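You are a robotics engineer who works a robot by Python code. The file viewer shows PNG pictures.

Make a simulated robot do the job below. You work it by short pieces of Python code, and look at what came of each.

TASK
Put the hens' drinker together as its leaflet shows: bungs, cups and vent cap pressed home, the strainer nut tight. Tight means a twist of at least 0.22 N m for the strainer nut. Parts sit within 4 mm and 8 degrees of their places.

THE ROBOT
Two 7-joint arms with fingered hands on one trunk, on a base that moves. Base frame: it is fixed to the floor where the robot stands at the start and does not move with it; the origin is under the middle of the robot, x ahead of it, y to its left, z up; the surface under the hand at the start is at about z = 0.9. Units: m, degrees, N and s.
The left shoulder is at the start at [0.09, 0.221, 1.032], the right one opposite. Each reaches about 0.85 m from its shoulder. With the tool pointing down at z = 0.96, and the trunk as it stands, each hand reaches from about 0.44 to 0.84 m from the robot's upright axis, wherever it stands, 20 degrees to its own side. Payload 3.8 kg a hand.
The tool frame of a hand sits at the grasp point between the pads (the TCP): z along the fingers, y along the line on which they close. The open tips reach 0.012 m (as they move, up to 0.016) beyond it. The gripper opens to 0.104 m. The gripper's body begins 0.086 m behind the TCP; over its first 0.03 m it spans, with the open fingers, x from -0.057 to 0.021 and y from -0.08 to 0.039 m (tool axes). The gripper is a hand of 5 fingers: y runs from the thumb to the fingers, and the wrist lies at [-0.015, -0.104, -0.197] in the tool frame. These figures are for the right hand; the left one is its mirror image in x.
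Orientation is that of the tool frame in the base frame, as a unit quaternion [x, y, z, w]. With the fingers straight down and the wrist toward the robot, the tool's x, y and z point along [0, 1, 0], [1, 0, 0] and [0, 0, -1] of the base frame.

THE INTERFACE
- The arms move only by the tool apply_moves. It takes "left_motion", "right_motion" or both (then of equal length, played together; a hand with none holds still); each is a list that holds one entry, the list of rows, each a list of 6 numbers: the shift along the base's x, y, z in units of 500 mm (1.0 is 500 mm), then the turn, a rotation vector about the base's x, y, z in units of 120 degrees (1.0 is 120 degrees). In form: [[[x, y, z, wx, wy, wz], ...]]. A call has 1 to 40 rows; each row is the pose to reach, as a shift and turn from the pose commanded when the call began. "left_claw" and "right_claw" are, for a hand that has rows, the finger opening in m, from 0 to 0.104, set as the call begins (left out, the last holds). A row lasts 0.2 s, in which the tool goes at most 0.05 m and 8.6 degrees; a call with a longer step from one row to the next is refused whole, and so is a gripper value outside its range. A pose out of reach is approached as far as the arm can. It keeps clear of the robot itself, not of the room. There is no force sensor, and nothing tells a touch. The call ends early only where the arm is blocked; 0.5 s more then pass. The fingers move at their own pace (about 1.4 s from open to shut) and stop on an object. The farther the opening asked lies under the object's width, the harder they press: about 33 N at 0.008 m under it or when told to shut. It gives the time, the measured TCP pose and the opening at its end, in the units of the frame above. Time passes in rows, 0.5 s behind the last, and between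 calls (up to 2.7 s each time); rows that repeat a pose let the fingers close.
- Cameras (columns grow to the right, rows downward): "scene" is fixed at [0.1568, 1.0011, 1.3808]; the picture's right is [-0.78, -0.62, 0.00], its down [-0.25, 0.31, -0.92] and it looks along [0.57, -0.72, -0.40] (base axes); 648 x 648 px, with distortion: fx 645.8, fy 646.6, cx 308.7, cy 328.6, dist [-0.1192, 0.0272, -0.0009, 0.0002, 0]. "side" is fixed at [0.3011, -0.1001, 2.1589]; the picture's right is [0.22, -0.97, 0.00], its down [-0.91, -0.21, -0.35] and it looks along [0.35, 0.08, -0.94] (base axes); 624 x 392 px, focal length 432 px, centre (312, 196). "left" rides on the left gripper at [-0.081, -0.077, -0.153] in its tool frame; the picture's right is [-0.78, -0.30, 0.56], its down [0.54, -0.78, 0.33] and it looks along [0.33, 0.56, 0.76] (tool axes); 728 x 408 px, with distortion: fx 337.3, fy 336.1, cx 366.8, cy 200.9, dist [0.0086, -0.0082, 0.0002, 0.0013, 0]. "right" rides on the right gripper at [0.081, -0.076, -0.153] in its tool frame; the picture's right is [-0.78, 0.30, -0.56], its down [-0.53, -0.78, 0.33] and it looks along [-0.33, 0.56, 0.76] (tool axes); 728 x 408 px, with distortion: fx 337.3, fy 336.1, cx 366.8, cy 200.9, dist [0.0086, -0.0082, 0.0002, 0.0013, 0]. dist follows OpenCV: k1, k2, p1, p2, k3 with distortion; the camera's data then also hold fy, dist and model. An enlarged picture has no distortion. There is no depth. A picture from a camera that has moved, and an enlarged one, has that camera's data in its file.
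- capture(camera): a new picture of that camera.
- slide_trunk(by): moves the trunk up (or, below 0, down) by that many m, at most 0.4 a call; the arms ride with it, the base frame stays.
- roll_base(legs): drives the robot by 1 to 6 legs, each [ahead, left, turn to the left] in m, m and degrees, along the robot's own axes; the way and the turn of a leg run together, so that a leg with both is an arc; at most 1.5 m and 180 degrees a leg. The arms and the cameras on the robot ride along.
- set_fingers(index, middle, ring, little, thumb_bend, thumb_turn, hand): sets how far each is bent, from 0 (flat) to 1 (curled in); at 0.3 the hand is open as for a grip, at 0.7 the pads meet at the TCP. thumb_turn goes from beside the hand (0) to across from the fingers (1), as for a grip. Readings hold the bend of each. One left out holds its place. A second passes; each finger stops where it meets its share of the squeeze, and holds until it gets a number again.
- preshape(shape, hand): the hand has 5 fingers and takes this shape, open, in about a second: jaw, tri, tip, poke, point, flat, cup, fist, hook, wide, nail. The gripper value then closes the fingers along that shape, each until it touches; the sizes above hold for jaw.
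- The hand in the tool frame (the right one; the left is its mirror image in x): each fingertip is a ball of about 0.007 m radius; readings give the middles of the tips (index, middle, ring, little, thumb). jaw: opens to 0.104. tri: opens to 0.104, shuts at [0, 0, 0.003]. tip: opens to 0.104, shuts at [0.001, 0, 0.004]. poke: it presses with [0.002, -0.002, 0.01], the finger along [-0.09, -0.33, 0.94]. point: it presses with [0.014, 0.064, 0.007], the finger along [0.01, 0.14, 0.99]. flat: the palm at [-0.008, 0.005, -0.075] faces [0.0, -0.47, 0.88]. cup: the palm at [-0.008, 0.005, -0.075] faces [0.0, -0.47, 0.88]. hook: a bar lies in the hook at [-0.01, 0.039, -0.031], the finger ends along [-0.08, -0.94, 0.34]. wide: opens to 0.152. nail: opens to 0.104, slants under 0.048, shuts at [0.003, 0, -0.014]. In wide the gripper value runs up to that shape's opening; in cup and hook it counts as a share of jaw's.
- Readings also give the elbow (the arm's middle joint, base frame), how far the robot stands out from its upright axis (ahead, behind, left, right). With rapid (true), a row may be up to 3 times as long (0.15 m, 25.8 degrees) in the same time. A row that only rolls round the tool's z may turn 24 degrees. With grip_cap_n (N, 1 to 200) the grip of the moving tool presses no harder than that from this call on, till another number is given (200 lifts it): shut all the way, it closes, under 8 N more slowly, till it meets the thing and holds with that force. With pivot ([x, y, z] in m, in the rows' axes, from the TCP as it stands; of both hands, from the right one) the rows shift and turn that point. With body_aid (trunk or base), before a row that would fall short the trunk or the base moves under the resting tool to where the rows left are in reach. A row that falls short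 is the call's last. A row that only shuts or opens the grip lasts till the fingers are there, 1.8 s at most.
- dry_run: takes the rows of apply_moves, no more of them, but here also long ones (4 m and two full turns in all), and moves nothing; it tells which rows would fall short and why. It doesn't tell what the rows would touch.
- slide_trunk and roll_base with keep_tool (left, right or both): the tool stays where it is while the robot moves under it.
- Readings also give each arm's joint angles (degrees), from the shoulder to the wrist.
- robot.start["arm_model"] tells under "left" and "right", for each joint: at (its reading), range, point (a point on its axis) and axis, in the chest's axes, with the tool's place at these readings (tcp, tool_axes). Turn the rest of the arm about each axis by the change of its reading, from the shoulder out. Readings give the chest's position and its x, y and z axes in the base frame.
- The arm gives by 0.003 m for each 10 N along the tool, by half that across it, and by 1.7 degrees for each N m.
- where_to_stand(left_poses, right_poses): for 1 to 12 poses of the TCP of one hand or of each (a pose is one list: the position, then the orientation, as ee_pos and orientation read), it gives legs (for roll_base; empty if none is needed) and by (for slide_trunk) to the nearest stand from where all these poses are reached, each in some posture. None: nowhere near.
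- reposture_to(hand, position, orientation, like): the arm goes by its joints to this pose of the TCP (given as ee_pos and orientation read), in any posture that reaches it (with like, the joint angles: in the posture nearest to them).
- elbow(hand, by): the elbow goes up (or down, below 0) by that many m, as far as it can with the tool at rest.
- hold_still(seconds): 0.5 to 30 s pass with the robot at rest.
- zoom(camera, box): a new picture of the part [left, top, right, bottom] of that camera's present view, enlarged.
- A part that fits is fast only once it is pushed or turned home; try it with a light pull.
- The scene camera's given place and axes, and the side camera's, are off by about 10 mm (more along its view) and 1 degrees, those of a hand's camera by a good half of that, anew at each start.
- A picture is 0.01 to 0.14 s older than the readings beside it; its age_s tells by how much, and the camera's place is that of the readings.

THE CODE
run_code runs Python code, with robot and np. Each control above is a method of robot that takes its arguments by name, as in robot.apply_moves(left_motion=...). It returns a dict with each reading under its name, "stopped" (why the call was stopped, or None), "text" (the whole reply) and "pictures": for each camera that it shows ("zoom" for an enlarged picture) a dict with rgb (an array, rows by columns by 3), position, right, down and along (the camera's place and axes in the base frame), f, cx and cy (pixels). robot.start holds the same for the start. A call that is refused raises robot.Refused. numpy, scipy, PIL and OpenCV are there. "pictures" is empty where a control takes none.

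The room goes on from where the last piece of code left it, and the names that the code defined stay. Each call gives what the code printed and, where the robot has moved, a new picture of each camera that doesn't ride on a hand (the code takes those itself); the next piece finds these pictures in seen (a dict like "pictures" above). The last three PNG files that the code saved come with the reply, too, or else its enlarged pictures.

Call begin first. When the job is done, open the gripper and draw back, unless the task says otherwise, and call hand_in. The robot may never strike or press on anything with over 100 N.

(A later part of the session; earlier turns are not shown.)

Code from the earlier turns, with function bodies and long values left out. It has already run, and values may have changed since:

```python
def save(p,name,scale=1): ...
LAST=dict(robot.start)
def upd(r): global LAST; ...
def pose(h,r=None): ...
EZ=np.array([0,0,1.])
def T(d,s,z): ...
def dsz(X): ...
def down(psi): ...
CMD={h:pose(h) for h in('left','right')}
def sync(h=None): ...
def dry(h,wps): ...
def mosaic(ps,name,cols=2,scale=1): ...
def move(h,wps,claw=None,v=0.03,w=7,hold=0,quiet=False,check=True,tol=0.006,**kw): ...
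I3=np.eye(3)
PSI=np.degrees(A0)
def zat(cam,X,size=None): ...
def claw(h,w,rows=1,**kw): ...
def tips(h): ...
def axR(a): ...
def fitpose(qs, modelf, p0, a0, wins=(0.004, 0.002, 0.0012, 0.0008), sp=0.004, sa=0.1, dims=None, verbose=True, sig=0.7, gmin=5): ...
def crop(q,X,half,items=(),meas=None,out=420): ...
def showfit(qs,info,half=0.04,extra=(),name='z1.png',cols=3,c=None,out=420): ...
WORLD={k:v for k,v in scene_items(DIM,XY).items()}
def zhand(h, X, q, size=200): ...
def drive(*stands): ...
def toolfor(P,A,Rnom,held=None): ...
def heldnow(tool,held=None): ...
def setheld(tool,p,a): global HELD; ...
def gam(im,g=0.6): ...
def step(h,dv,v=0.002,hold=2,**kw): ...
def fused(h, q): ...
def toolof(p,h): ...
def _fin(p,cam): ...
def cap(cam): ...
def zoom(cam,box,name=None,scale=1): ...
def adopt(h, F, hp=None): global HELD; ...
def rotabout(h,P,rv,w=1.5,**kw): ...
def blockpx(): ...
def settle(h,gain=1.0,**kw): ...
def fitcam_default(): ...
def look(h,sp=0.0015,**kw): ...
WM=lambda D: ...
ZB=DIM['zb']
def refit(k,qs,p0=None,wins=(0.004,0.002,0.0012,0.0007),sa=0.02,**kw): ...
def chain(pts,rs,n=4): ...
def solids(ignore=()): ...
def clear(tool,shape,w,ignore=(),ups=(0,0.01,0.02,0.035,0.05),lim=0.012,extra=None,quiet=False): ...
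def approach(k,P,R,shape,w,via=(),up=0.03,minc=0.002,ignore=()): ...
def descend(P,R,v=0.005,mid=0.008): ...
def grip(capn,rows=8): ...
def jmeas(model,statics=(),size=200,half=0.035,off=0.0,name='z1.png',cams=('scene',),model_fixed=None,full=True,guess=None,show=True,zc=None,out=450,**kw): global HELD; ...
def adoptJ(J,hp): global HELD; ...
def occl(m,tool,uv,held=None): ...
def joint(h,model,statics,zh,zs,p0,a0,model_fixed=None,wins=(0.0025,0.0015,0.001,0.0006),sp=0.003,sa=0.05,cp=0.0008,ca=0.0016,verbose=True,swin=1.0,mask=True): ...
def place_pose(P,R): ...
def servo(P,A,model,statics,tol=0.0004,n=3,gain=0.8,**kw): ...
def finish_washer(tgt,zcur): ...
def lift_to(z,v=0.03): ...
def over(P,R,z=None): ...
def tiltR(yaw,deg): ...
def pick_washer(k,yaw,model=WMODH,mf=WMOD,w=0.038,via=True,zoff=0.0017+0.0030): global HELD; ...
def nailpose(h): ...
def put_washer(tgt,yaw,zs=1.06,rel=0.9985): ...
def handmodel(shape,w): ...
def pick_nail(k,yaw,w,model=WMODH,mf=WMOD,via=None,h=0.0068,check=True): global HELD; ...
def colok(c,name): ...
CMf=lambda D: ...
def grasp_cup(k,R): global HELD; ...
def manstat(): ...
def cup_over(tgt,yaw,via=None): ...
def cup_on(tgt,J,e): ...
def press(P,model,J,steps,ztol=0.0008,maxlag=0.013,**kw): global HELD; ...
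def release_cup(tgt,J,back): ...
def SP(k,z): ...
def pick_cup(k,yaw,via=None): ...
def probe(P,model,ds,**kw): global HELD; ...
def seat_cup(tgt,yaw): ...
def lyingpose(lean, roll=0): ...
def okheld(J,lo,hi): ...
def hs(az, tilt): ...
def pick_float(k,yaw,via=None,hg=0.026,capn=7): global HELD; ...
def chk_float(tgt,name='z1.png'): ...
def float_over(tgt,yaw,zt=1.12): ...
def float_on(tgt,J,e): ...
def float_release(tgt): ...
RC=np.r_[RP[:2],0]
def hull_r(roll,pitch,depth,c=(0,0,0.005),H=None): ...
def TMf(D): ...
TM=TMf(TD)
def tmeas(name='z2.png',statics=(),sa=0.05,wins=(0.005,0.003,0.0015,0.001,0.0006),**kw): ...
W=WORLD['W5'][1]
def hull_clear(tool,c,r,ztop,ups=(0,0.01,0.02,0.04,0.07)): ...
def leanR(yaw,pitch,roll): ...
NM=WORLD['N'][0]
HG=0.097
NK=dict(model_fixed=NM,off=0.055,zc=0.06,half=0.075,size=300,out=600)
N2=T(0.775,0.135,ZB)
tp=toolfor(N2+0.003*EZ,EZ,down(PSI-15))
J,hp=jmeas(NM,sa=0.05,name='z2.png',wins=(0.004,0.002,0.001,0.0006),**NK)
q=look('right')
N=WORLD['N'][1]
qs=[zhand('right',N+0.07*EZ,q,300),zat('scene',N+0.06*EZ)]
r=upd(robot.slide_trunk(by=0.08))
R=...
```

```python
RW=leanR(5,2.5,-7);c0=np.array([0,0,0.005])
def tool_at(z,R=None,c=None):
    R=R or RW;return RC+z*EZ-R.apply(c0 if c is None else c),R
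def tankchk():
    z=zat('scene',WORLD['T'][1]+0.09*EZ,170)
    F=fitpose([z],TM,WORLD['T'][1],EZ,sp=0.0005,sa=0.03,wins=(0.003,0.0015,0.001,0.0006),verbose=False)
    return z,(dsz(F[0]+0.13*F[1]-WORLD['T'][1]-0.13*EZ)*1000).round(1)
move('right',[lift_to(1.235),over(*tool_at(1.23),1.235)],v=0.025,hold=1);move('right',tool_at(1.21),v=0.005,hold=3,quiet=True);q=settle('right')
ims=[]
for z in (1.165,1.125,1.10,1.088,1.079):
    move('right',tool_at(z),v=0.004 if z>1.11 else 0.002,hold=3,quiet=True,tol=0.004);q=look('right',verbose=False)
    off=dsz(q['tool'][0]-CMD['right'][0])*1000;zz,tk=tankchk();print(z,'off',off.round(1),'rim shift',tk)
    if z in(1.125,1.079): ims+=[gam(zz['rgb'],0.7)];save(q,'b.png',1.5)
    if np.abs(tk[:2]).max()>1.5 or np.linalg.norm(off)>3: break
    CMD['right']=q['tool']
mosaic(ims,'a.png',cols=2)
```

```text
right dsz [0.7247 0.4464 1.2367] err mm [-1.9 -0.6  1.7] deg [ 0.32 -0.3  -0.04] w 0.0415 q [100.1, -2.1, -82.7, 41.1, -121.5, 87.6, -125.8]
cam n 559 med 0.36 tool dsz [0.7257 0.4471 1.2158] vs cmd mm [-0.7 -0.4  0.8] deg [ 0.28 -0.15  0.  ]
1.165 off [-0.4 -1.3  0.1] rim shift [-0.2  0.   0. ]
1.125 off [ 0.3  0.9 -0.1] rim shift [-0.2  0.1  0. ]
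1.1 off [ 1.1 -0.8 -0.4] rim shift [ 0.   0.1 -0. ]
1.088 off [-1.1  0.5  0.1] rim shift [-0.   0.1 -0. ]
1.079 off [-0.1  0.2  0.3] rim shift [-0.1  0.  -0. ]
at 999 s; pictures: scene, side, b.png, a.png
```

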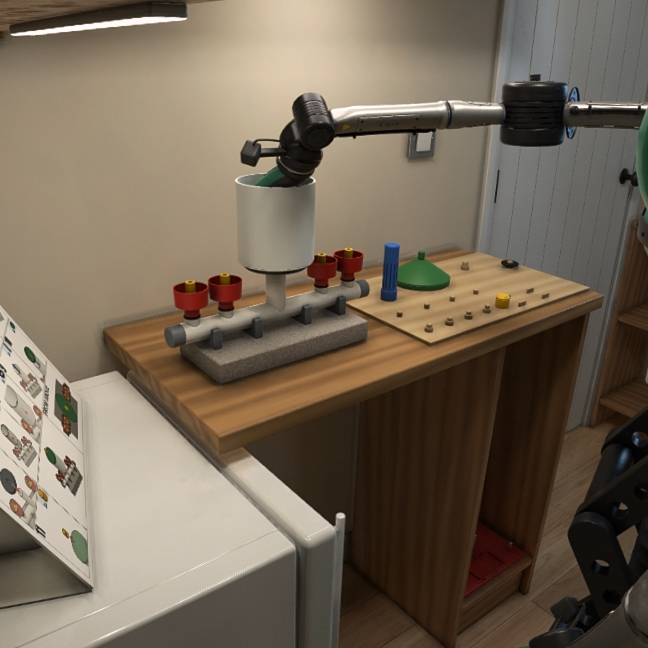

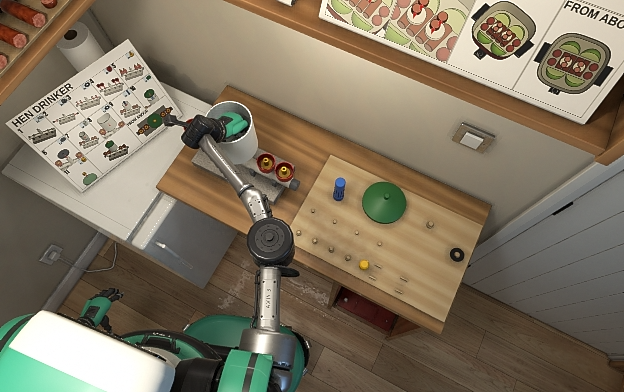

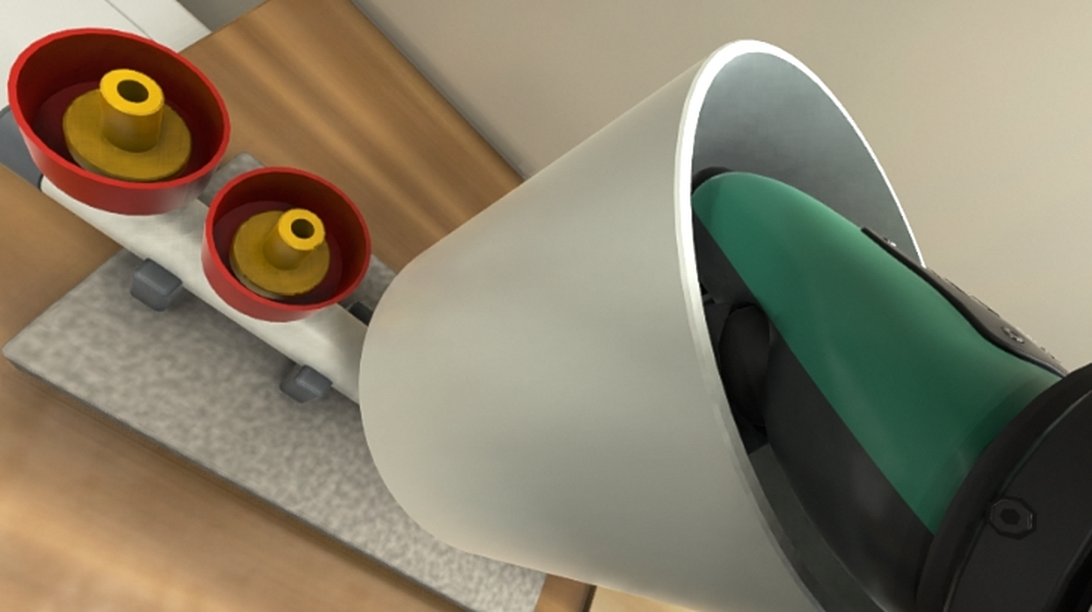

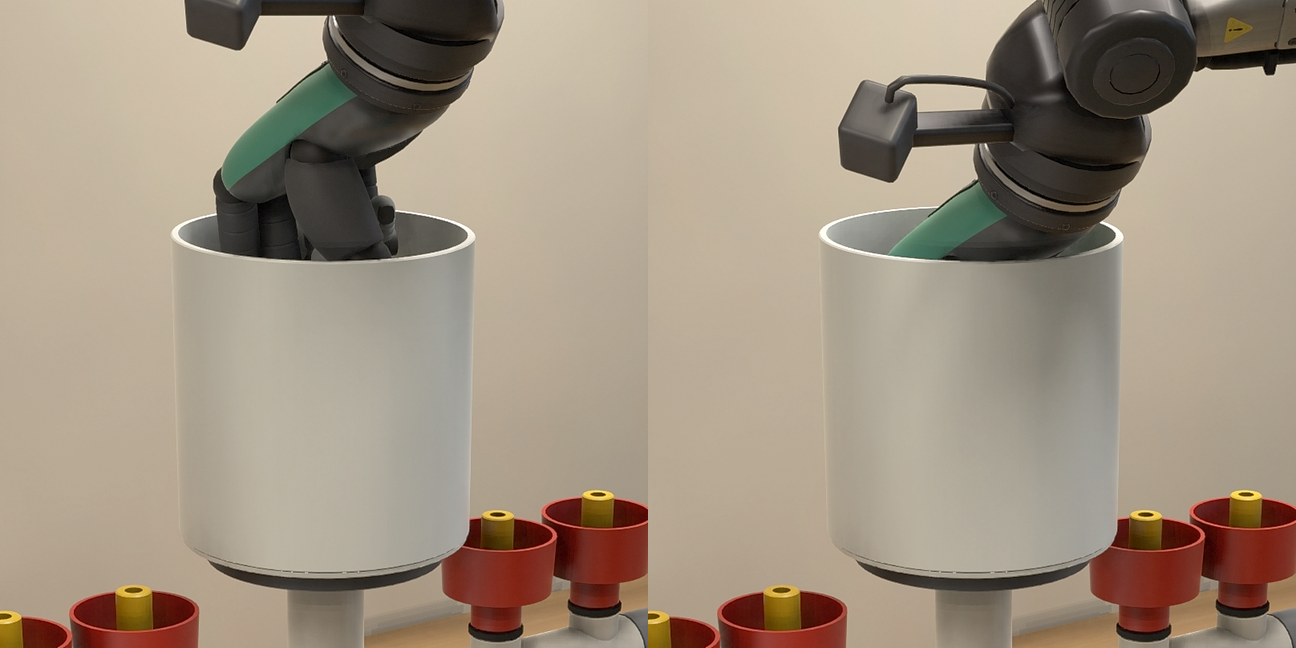

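```python
move('right',[tool_at(1.12)],v=0.005,quiet=True);move('right',[tool_at(1.225)],v=0.012,quiet=True)
print(tankchk()[1])
claw('right',0.052,rows=2,grip_cap_n=4)
RP5=leanR(-15,-1.2,-7);cg=np.array([0,0,0.0032])
P=W+0.00175*EZ-RP5.apply(cg)
move('right',[(T(0.70,0.25,1.235),leanR(-5,0,-7)),(T(0.74,-0.1,1.12),RP5),(P+0.06*EZ,RP5)],v=0.03,hold=1)
move('right',(P+0.025*EZ,RP5),v=0.006,hold=3,quiet=True);q=settle('right')
def WBf(D): return [([(D['r'],0),(D['r'],D['t'])],'black',None,'black'),([(D['h'],D['t'])],None,'black',None)]
qs=[zhand('right',W,q,170),zat('scene',W)]
F=fitpose(qs,WBf,W,EZ,dims=dict(r=0.0208,t=0.0035,h=0.0084),sp=np.array([0.002,0.002,0.001]),sa=0.01,wins=(0.002,0.001,0.0006));showfit(qs,F[2],0.04,out=600)
print((tips('right')[[0,4]]*1000).round(1).tolist())
```

```text
[-0.2  0.   0. ]
right dsz [ 0.7675 -0.2582  0.9834] err mm [-1.1  0.2  1.2] deg [-0.1  -0.14  0.16] w 0.0503 q [70.3, 84.0, -92.4, 69.4, -113.5, 36.4, -143.9]
cam n 50 med 0.24 tool dsz [ 0.7683 -0.2587  0.9476] vs cmd mm [-0.4 -0.6  0.4] deg [-0.08 -0.01  0.11]
fit dsz [ 0.7686 -0.2588  0.9172] axis [ 0.005  -0.0057  1.    ] n [169, 68] med 0.28 sd mm [0.06 0.11 0.22] deg [0.3 0.3] {'r': 20.8, 't': 3.6, 'h': 8.5}
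[[-0.7, 32.9, 3.5], [1.0, -33.9, 3.8]]
at 1013 s; pictures: scene, side, z1.png
```

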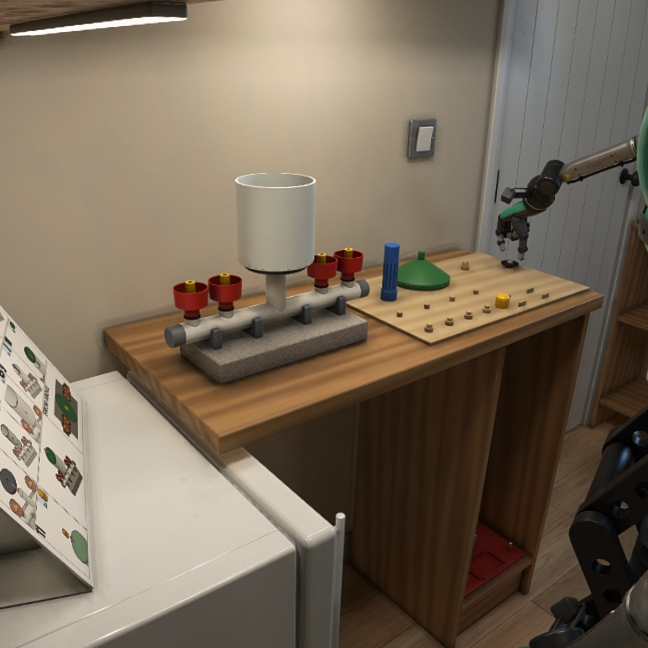

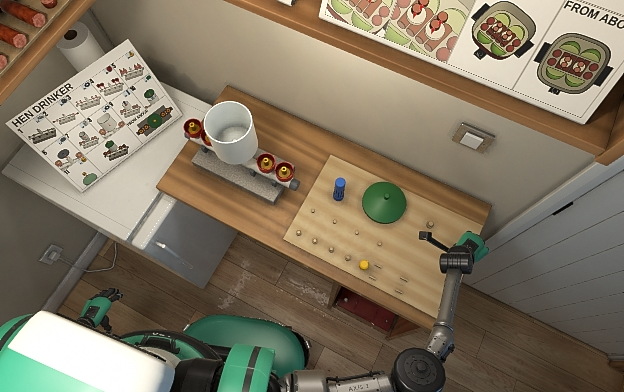

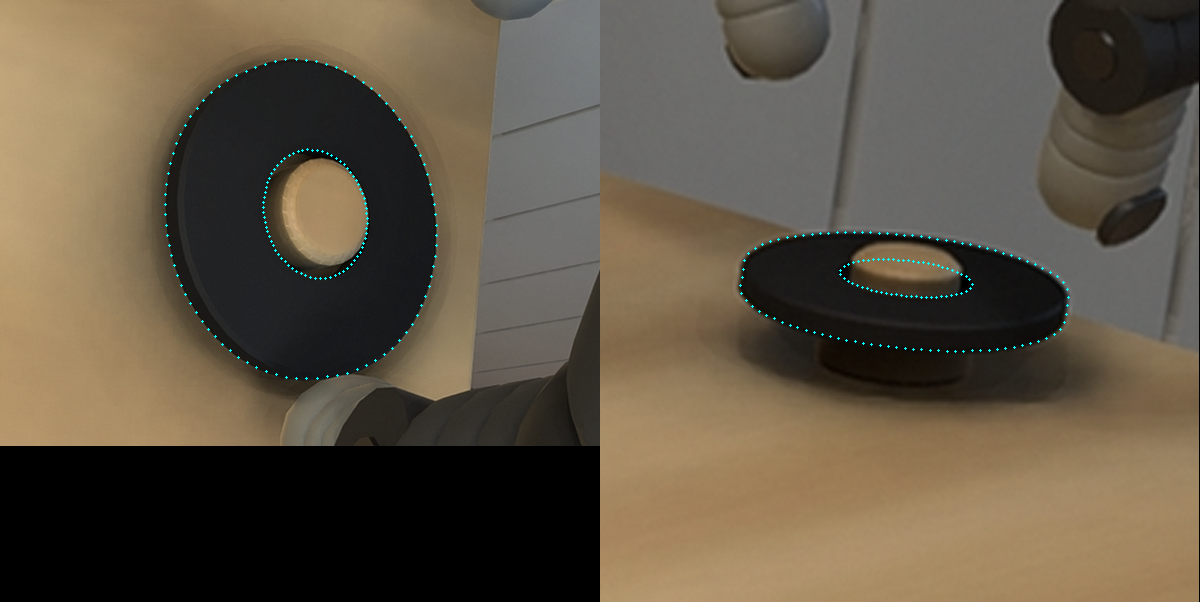

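```python
WB=WBf(F[2]['dims']);WBF=WB[:1];W=F[0];WORLD['W5']=(WBF,W,I3)
RP5=leanR(-15,-0.9,-7);cg=np.array([0,0,0.00325]);P=W+0.0017*EZ-RP5.apply(cg)
q=descend(P,RP5,mid=0.006)
for i in range(4):
    o=q['tool'][0]-P
    if abs(o[2])<0.0004 and abs(RP5.inv().apply(o)[0])<0.0005 and np.hypot(*o[:2])<0.001: break
    step('right',-0.7*o,v=0.001,hold=3,quiet=True);q=look('right',verbose=False);print('off',(dsz(q['tool'][0]-P)*1000).round(1))
print('tilt err',np.degrees((RP5.inv()*q['tool'][1]).as_rotvec()).round(2))
grip(4,rows=10)
WORLD.pop('W5');setheld(q['tool'],W,EZ)
step('right',0.003*EZ,v=0.001,hold=3,quiet=True)
WK=dict(model_fixed=WBF,off=0.0,half=0.04,size=220,out=500)
J,hp=jmeas(WB,sa=0.1,name='z1.png',**WK);HELD=hp
upd(robot.hold_still(seconds=6));print(LAST['right_gripper_width'],(tips('right')[[0,4]]*1000).round(1).tolist())
J,hp=jmeas(WB,sa=0.1,name='z2.png',**WK)
```

```text
cam n 45 med 0.42 tool dsz [ 0.7684 -0.258   0.9281] vs cmd mm [-0.2  0.4 -0. ] deg [0.23 0.08 0.12]
cam n 42 med 0.43 tool dsz [ 0.7687 -0.2596  0.9218] vs cmd mm [ 0.1 -1.2 -0.4] deg [-0.45 -0.01  0.09]
at grasp, off mm [ 0.1 -1.2 -0.4]
off [-0.   0.2  0.6]
off [-0.1  0.3  0.5]
off [-0.3  0.2  0.7]
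off [ 0.8 -0.9 -0.1]
tilt err [-0.19 -0.52 -0.03]
width 0.0352 [[-0.2, 24.8, 4.3], [-9.4, -2.2, -55.0], [0.5, -26.0, 2.1]]
in hand mm [ 0.9 -1.1  4.7] [-0.131  0.019 -0.991]
J [ 0.7686 -0.258   0.9206] [ 0.019 -0.009  1.   ] n [136, 69, 27] 0 med 0.51 None sd [0.58 1.38 0.52] cam [ 0.   0.3 -0.2] inh [ 0.4 -0.   3.7] [-0.134  0.038 -0.99 ]
0.0356 [[-0.2, 24.8, 4.3], [0.0, -27.0, 3.1]]
J [ 0.7689 -0.2582  0.9205] [ 0.04  -0.015  0.999] n [135, 70, 26] 0 med 0.56 None sd [0.59 1.38 0.53] cam [0.2 0.1 0.2] inh [0.3 0.2 4.1] [-0.135  0.06  -0.989]
at 1029 s; pictures: scene, side, z1.png, z2.png
```

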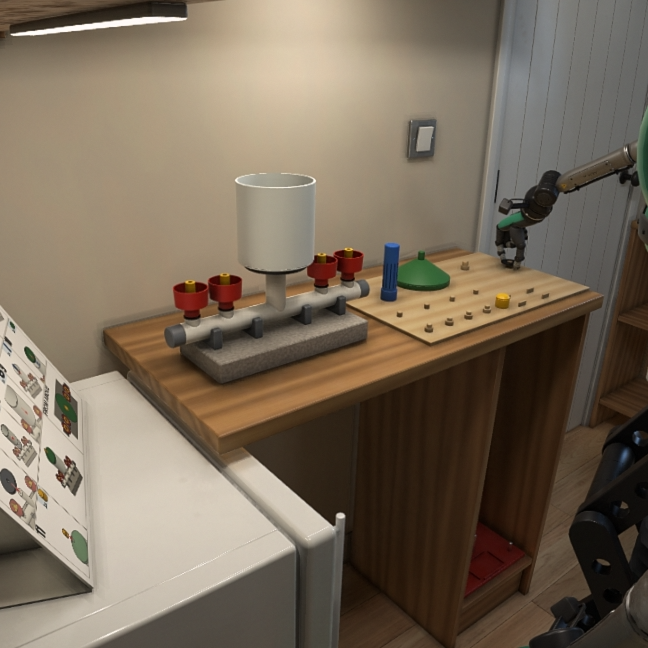

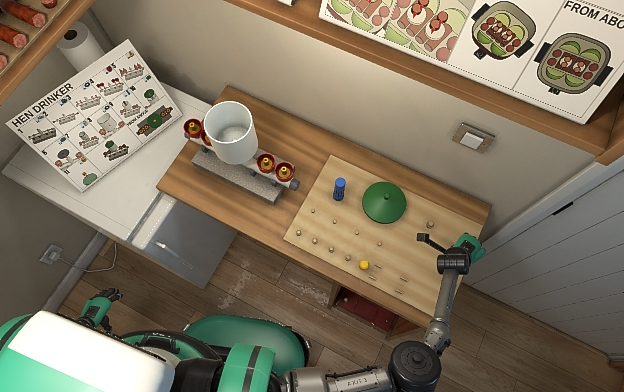

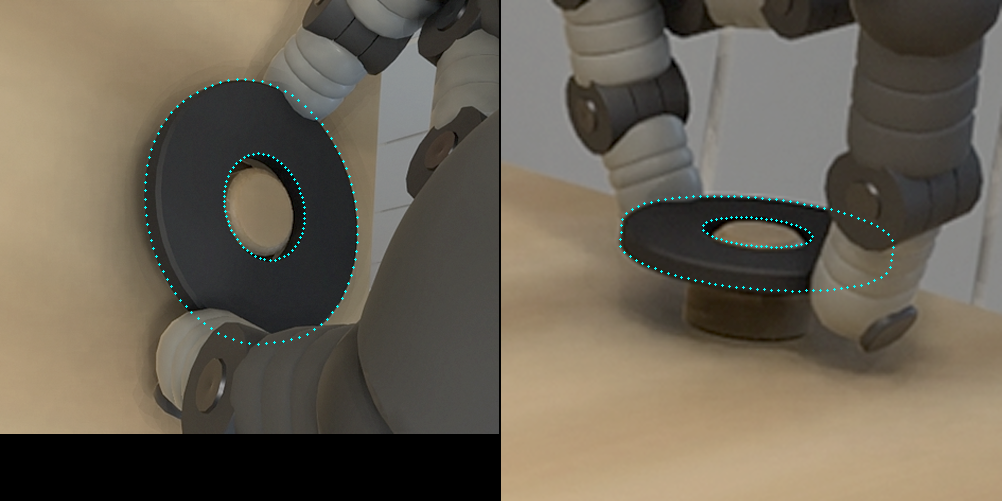

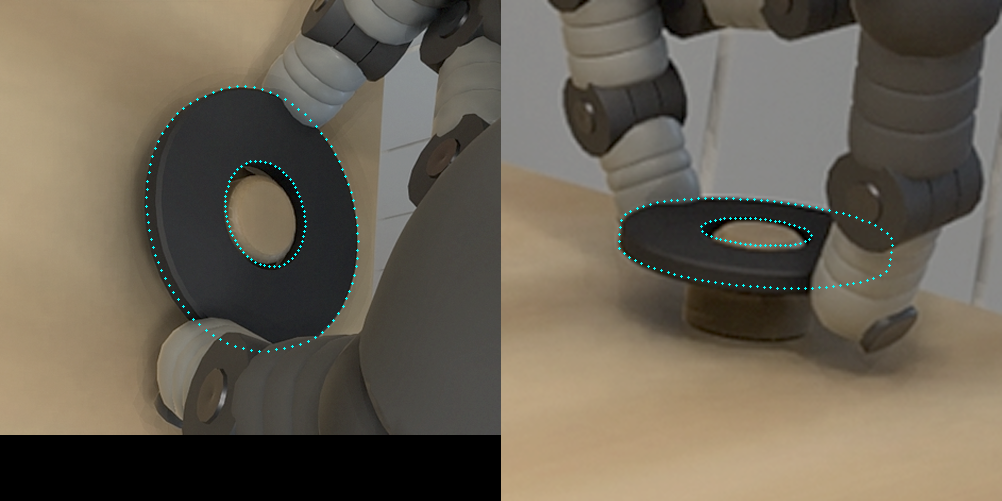

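```python
HELD=hp
for i in range(4):
    upd(robot.hold_still(seconds=5));print(LAST['right_gripper_width'],(tips('right')[[0,4]]*1000).round(1).tolist())
    J,hp=jmeas(WB,sa=0.1,name='z2.png',**WK);HELD=hp
```

```text
0.034 [[-0.2, 24.8, 4.3], [-0.2, -27.5, 3.8]]
J [ 0.7683 -0.2575  0.92  ] [-0.002 -0.005  1.   ] n [137, 76, 27] 0 med 0.45 None sd [0.57 1.36 0.52] cam [ 0.2  0.1 -0.6] inh [ 0.8 -0.7  3.7] [-0.136  0.017 -0.991]
0.0342 [[-0.2, 24.8, 4.3], [0.2, -27.7, 3.1]]
J [ 0.7693 -0.2587  0.92  ] [ 0.042 -0.005  0.999] n [128, 65, 27] 0 med 0.59 None sd [0.57 1.38 0.53] cam [0.  0.2 1. ] inh [-0.   0.8  5.4] [-0.125  0.059 -0.99 ]
0.0347 [[-0.2, 24.8, 4.3], [0.2, -27.7, 3.1]]
J [ 0.7696 -0.259   0.9198] [ 0.035 -0.     0.999] n [138, 74, 28] 0 med 0.63 None sd [0.57 1.37 0.51] cam [ 0.3 -0.1  0.7] inh [0.1 0.8 5.4] [-0.122  0.051 -0.991]
0.0346 [[-0.2, 24.8, 4.3], [-1.5, -25.7, 3.2]]
J [ 0.7689 -0.2589  0.9202] [ 0.03  -0.003  1.   ] n [139, 77, 30] 0 med 0.52 None sd [0.56 1.37 0.52] cam [0.3 0.  0.1] inh [-0.2  0.2  4.3] [-0.126  0.047 -0.991]
at 1049 s; pictures: scene, side, z2.png
```

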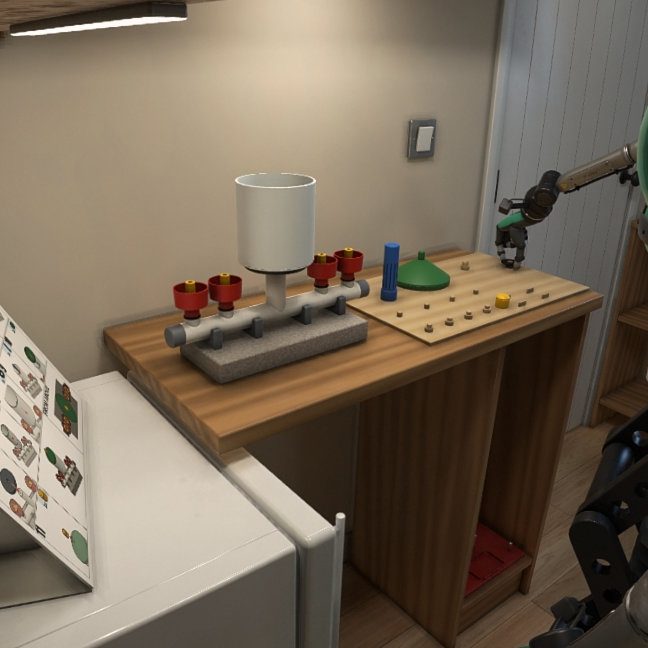

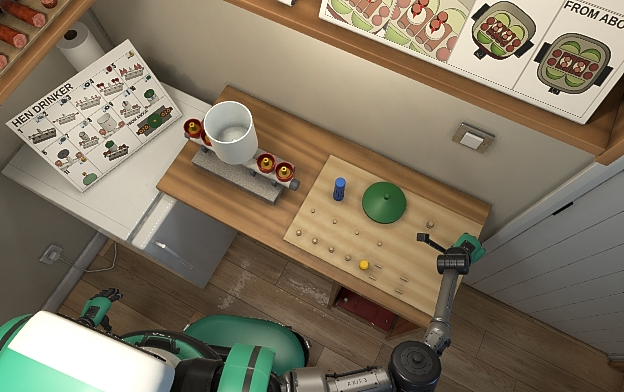

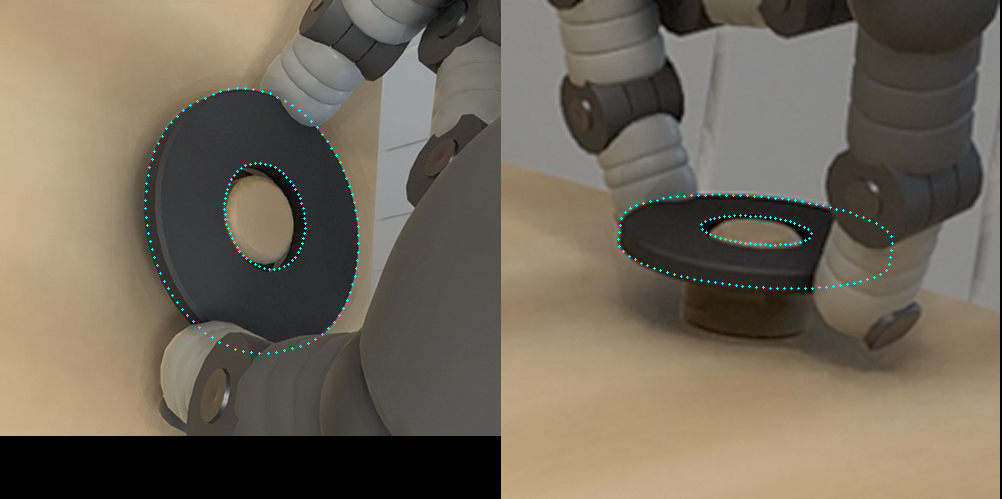

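```python
R=CMD['right'][1]
HELD=dict(p=np.array([0.0002,0.0002,0.0044]),a=np.array([-0.128,0.045,-0.991]))
step('right',0.012*EZ,v=0.002,quiet=True)
tp=tool_at(1.205,c=HELD['p'])
move('right',[(T(0.75,-0.22,0.97),R),(T(0.70,-0.05,1.04),R),(T(0.68,0.16,1.16),leanR(-5,1,-7)),(T(0.70,0.30,1.225),RW),(tp[0]+0.012*EZ,RW)],v=0.018,w=3,hold=1)
assert LAST['right_gripper_width']>0.03
move('right',tp,v=0.003,hold=4,quiet=True)
J,hp=jmeas(WB,manstat(),sa=0.1,name='z2.png',wins=(0.004,0.002,0.001,0.0006),**WK);print(dsz(J[0]-RC)*1000)
q=look('right');print('hand-cam only minus joint',dsz(q['tool'][0]-J[2]['tool'][0])*1000)
```

```text
right dsz [0.7268 0.4456 1.223 ] err mm [ 0.2 -1.6  1.6] deg [-0.34 -0.26 -0.43] w 0.0355 q [98.7, -1.7, -84.1, 42.2, -121.8, 86.8, -124.6]
J [0.7266 0.4468 1.2052] [0.059 0.001 0.998] n [155, 78, 48] 640 med 0.43 0.35 sd [0.16 0.18 0.1 ] cam [ 0.7 -1.2 -0.1] inh [0.7 0.1 4.1] [-0.13   0.021 -0.991]
[   0.3939   -0.0465 1205.2262]
cam n 566 med 0.33 tool dsz [0.7266 0.4465 1.2094] vs cmd mm [ 0.5 -0.6  0. ] deg [-0.22 -0.32 -0.29]
hand-cam only minus joint [-0.0055 -0.0683 -0.0151]
at 1063 s; pictures: scene, side, z2.png
```

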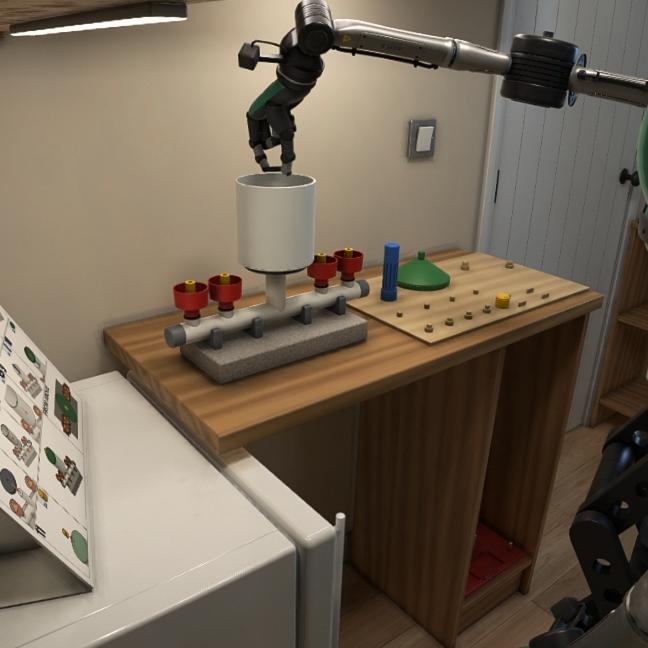

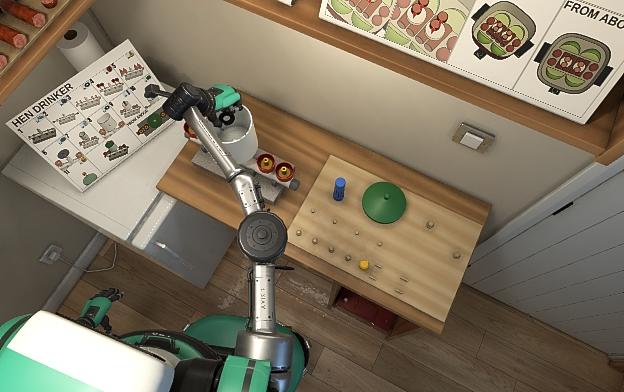

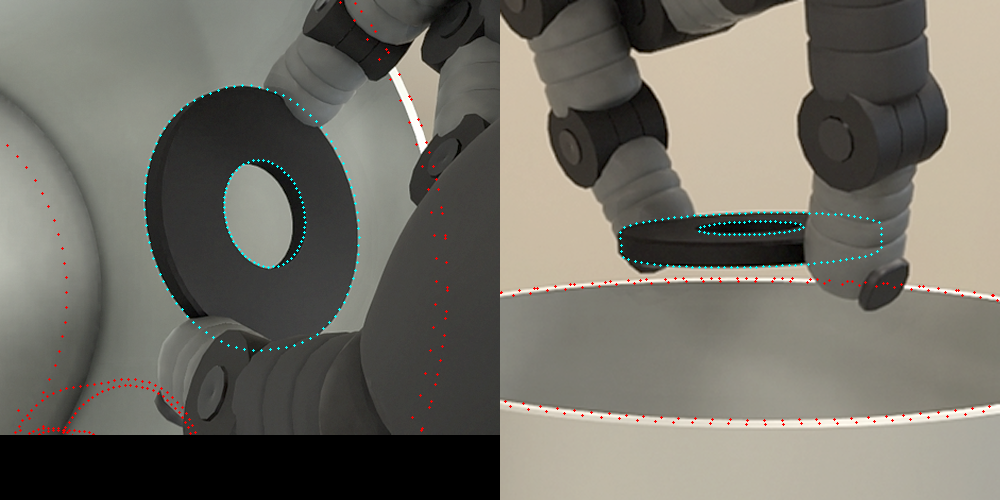

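```python
adoptJ(J,hp)
move('right',tool_at(1.145,c=HELD['p']),v=0.005,hold=3,quiet=True,tol=0.004);q=settle('right',verbose=False)
p,a=heldnow(q['tool']);zz=zhand('right',p,q,220)
F=fitpose([zz],WB,p,a,sp=0.001,sa=0.03,wins=(0.002,0.001,0.0006));print('in-hand change',(q['tool'][1].inv().apply(F[0]-p)*1000).round(2),'offset',dsz(F[0]-RC)*1000)
ims=[gam(crop(zz,p,0.04,[(WB,p,axR(a))],None,500),0.6)]
move('right',tool_at(1.10,c=HELD['p']),v=0.004,hold=3,quiet=True,tol=0.004);q=settle('right',verbose=False);print(dsz(heldnow(q['tool'])[0]-RC)*1000)
move('right',tool_at(1.088,c=HELD['p']),v=0.002,hold=3,quiet=True,tol=0.004)
for i in range(4):
    q=settle('right',verbose=False);o=heldnow(q['tool'])[0]-RC-1.088*EZ;print(dsz(o)*1000,LAST['right_gripper_width'],(tips('right')[[0,4]]*1000).round(1).tolist())
    if np.hypot(*o[:2])<0.0006: break
    step('right',-0.6*o,v=0.001,hold=3,quiet=True)
mosaic(ims,'z1.png',cols=1)
```

```text
fit dsz [0.7264 0.4476 1.1451] axis [ 0.0768 -0.0108  0.997 ] n [151] med 0.48 sd mm [0.22 0.36 0.5 ] deg [0.4 0.5] {}
in-hand change [ 0.19 -0.33 -0.4 ] offset [   0.2332    0.7719 1145.121 ]
[   0.1444   -0.7539 1099.2641]
[-0.5206  0.8411 -0.2521] 0.0355 [[-0.2, 24.8, 4.3], [-1.0, -25.6, 2.6]]
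[-0.363   0.7587 -0.1729] 0.0356 [[-0.2, 24.8, 4.3], [0.1, -26.1, 2.7]]
[0.5693 0.3705 0.4932] 0.0356 [[-0.2, 24.8, 4.3], [0.1, -26.1, 2.7]]
[ 0.0445 -0.2692  0.0657] 0.0356 [[-0.2, 24.8, 4.3], [-1.6, -26.2, 3.3]]
at 1074 s; pictures: scene, side, z1.png
```

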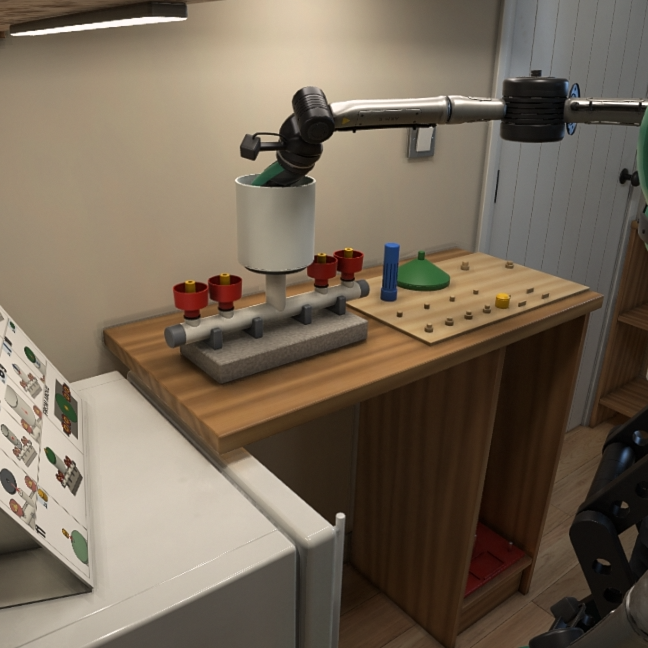

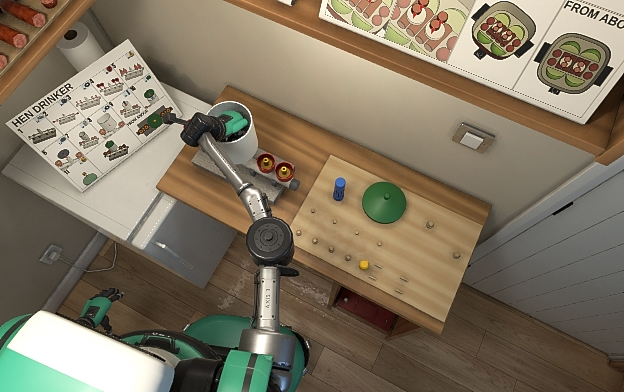

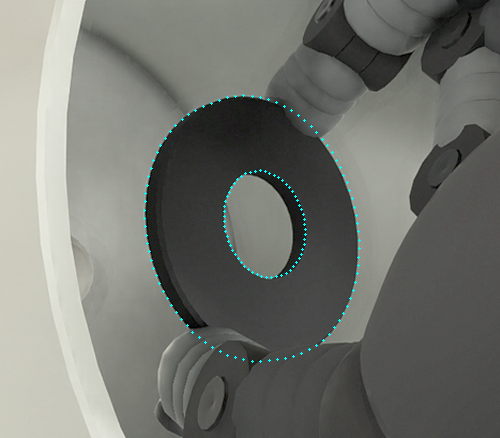

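```python
o[2]=0
step('right',-0.5*o-0.010*EZ,v=0.001,hold=3,quiet=True)
q=look('right',verbose=False);print('lag',dsz(q['tool'][0]-CMD['right'][0])*1000,'washer',dsz(heldnow(q['tool'])[0]-RC)*1000,LAST['right_gripper_width'],(tips('right')[[0,4]]*1000).round(1).tolist(),tankchk()[1])
```

```text
lag [ 0.4333 -0.6433 -0.2943] washer [   0.4561   -0.7777 1077.7714] 0.036 [[-0.2, 24.8, 4.3], [0.1, -26.3, 2.9]] [-0.1  0.1 -0. ]
at 1077 s; pictures: scene, side, 1929_zoom.png
```

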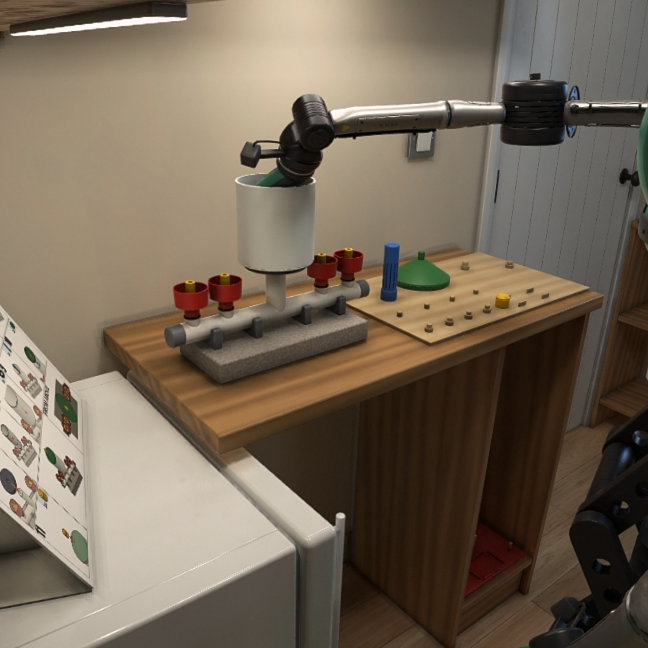

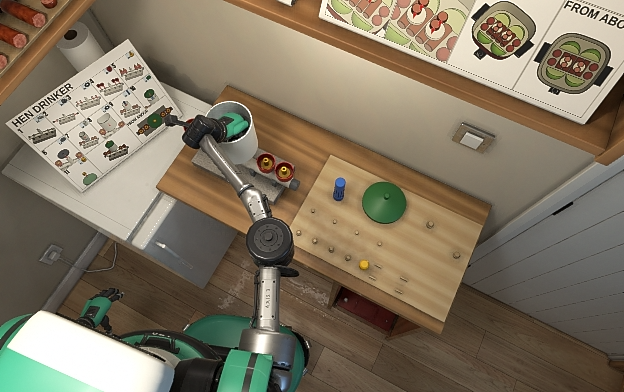

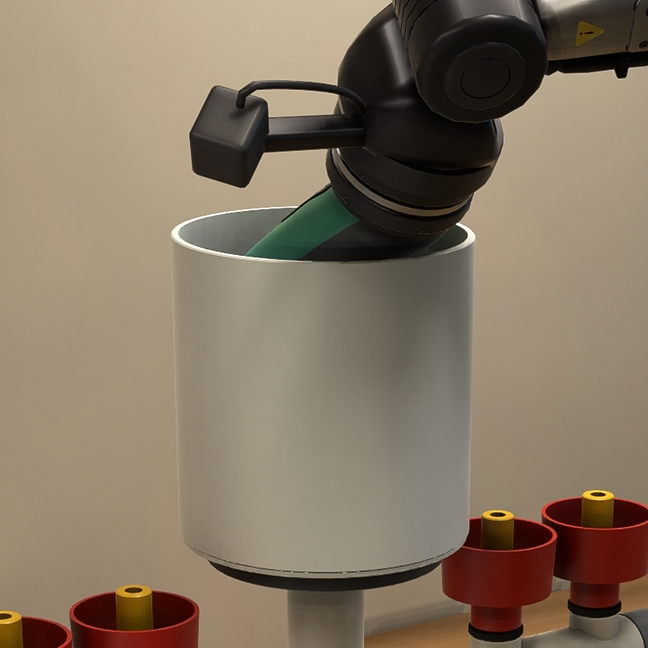

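```python
claw('right',0.047,rows=5);print(LAST['right_gripper_width'])
step('right',0.03*EZ,v=0.004,hold=0,quiet=True);step('right',0.11*EZ,v=0.012,hold=3,quiet=True)
q=look('right');p=RC+1.0635*EZ
z=zhand('right',p,q,130);F=fitpose([z],WBF,p,EZ,sp=np.array([0.001,0.001,0.003]),sa=0.03,wins=(0.003,0.002,0.001,0.0006))
mosaic([gam(crop(z,p,0.04,[],None,600),0.7),gam(crop(z,p,0.04,[(WB,F[0],axR(F[1])),WORLD['R']+((255,0,0),)],None,600),0.7)],'z1.png');print(tankchk()[1])
```

```text
0.0464
cam n 566 med 0.34 tool dsz [0.7262 0.4473 1.2222] vs cmd mm [-0.1  0.8 -0. ] deg [-0.03  0.02  0.04]
fit dsz [0.7256 0.4461 1.0655] axis [-0.0003  0.0123  0.9999] n [63] med 0.16 sd mm [0.18 0.38 0.91] deg [1.2 1.2] {}
[-0.2  0.   0. ]
at 1084 s; pictures: scene, side, z1.png
```

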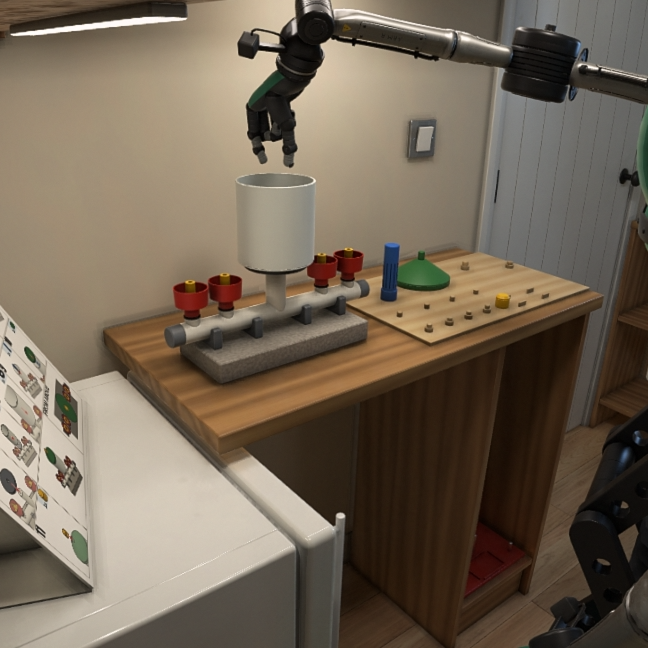

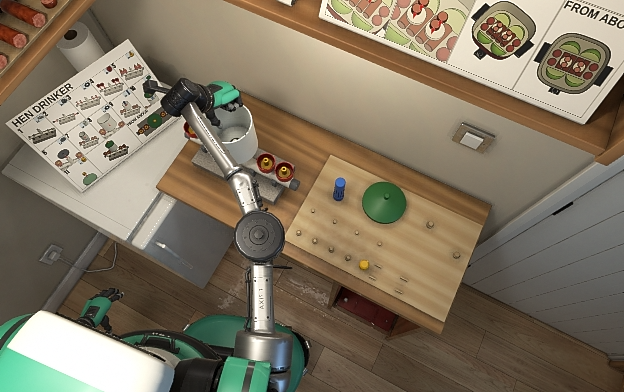

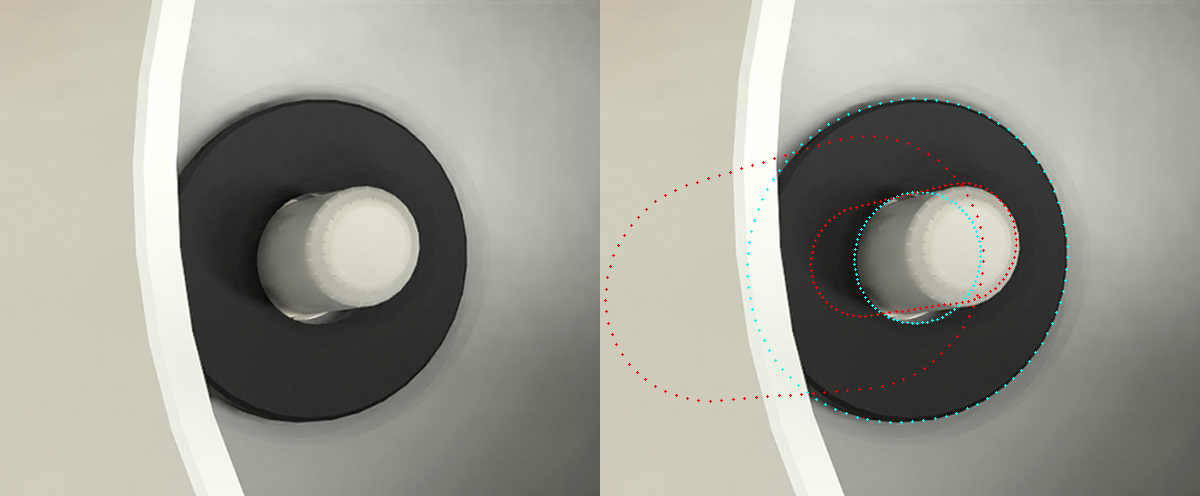

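```python
WORLD['W5']=(WBF,RC+1.0645*EZ,I3)
move('right',[lift_to(1.25),(T(0.66,0.25,1.25),down(PSI-10))],v=0.03,hold=1)
move('right',[(T(0.68,0.02,1.25),down(PSI-25))],v=0.03,hold=1)
drive((0.10,0.37,30))
upd(robot.preshape(shape='tri',hand='right'));claw('right',0.05,rows=3,grip_cap_n=10)
N=WORLD['N'][1];P=N+(HG+0.0036)*EZ
for yaw in (10,0,-15):
    R=down(PSI+yaw);print('pick',yaw,dry('right',[over(P,R,1.25),(P,R),over(P,R,1.31),over(RC,R,1.31),over(RC,R,1.17)])[:100].replace('\n',' | '))
for yaw in (60,50,40,-20,-40,-60,-80):
    R=down(PSI+yaw);print('turn',yaw,dry('right',[over(RC,down(PSI),1.25),over(RC,down(PSI),1.17),over(RC,R,1.17)])[:100].replace('\n',' | '))
```

```text
right dsz [0.6596 0.2489 1.249 ] err mm [-0.7 -0.9 -1. ] deg [-0.51 -0.05  0.38] w 0.0464 q [99.8, 43.8, -79.9, 104.0, -117.6, 102.7, -97.3]
right dsz [0.6796 0.0196 1.2527] err mm [-0.5 -0.3  2.7] deg [-0.19  0.42  0.09] w 0.0464 q [98.0, 76.9, -76.2, 112.5, -117.4, 100.6, -107.4]
base d,s [0.1021 0.3688] rel 30.3 right [0.6917 0.2516 1.2516] left [0.0559 0.7608 0.7015]
pick 10 every row is in reach | right fingertips at the last pose, as now bent (base frame): [[0.85, 0.25, 1.1
pick 0 every row is in reach | right fingertips at the last pose, as now bent (base frame): [[0.85, 0.244, 1.
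pick -15 every row is in reach | right fingertips at the last pose, as now bent (base frame): [[0.849, 0.235, 1
turn 60 right hand would fall short: row 3 (row 3: joint 7 at its end (1 is at the shoulder); short by 0.0 m
turn 50 every row is in reach | right fingertips at the last pose, as now bent (base frame): [[0.838, 0.269, 1
turn 40 every row is in reach | right fingertips at the last pose, as now bent (base frame): [[0.842, 0.265, 1
turn -20 every row is in reach | right fingertips at the last pose, as now bent (base frame): [[0.848, 0.233, 1
turn -40 every row is in reach | right fingertips at the last pose, as now bent (base frame): [[0.843, 0.222, 1
turn -60 every row is in reach | right fingertips at the last pose, as now bent (base frame): [[0.834, 0.215, 1
turn -80 every row is in reach | right fingertips at the last pose, as now bent (base frame): [[0.823, 0.211, 1
at 1093 s; pictures: scene, side
```

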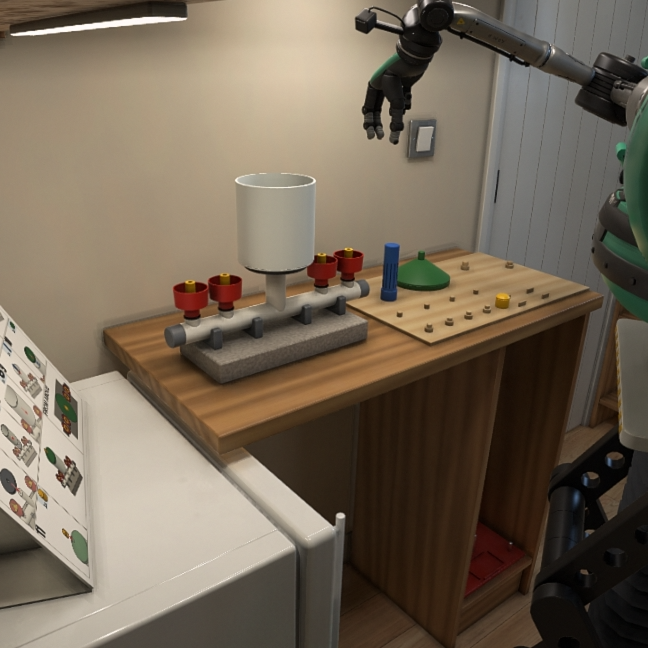

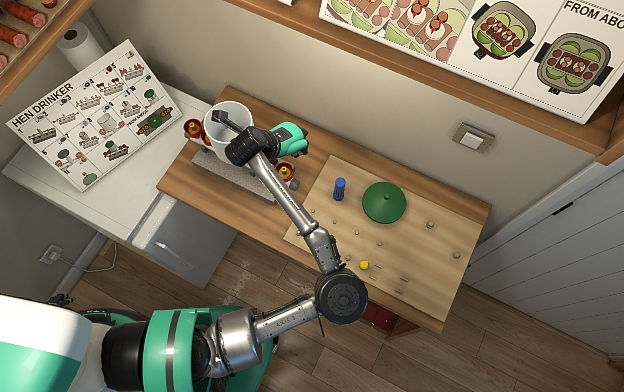

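```python
RN=down(PSI+10)
q=approach('N',P,RN,'tri',0.05,via=[over(P,RN,1.2)],up=0.035)
F=refit('N',[zhand('right',N+0.07*EZ,q,300),zat('scene',N+0.06*EZ)],sp=np.array([0.002,0.002,0.0002]),sa=0.003,wins=(0.002,0.001,0.0006),verbose=False)
N=WORLD['N'][1];P=N+(HG+0.0036)*EZ
q=descend(P,RN,mid=0.008)
grip(10,rows=8);WORLD.pop('N');setheld(q['tool'],N,EZ)
step('right',0.02*EZ,v=0.004,hold=3,quiet=True)
J,hp=jmeas(NM,sa=0.05,name='z1.png',wins=(0.006,0.003,0.0015,0.001,0.0006),**NK);adoptJ(J,hp)
assert LAST['right_gripper_width']>0.015 and J[1][2]>0.99
R35=down(PSI+35)
move('right',[(T(0.75,0.14,1.16),RN),(T(0.71,0.26,1.30),down(PSI+22)),(T(0.72,0.33,1.312),down(PSI+30)),over(RC,R35,1.312)],v=0.016,w=3,hold=4)
assert LAST['right_gripper_width']>0.015
J,hp=jmeas(NM,manstat(),sa=0.08,name='z2.png',wins=(0.007,0.004,0.002,0.001,0.0006),**NK);print(dsz(J[0]-RC)*1000)
```

```text
clear {}
cam n 211 med 0.33 tool dsz [0.7751 0.1334 1.0433] vs cmd mm [-0.8 -1.  -1.4] deg [-0.01  0.15 -0.  ]
N moved [ 0.  -0.1 -0.1]
cam n 186 med 0.35 tool dsz [0.7766 0.1354 1.0181] vs cmd mm [0.6 1.  0.5] deg [ 0.01  0.09 -0.05]
cam n 183 med 0.38 tool dsz [0.775  0.1338 1.0096] vs cmd mm [-1.  -0.6  0. ] deg [0.04 0.25 0.01]
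at grasp, off mm [-1.  -0.6  0. ]
width 0.0219 [[8.3, 17.5, 4.6], [-8.7, 17.1, 4.4], [-0.5, -20.1, 2.5]]
in hand mm [  0.2   1.5 100.6] [ 0.002 -0.004 -1.   ]
J [0.7745 0.1362 0.9294] [ 0.002 -0.012  1.   ] n [71, 67, 99] 158 med 0.47 0.28 sd [0.16 0.21 0.18] cam [ 0.5  0.  -0.6] inh [ 1.8 -0.3 99.6] [-0.012 -0.003 -1.   ]
right dsz [0.7286 0.4469 1.3134] err mm [ 2.3 -0.5  1.4] deg [ 0.12 -0.23  0.24] w 0.0231 q [99.5, 48.8, -71.4, 83.5, -105.1, 83.0, -151.8]
J [0.7265 0.4469 1.2129] [-0.002 -0.002  1.   ] n [109, 97, 80] 840 med 0.41 0.46 sd [0.12 0.12 0.12] cam [0.9 0.6 0.2] inh [ 0.2 -0.8 99.7] [ 0.002  0.002 -1.   ]
[   0.2565    0.1045 1212.8563]
at 1113 s; pictures: scene, side, z1.png, z2.png
```

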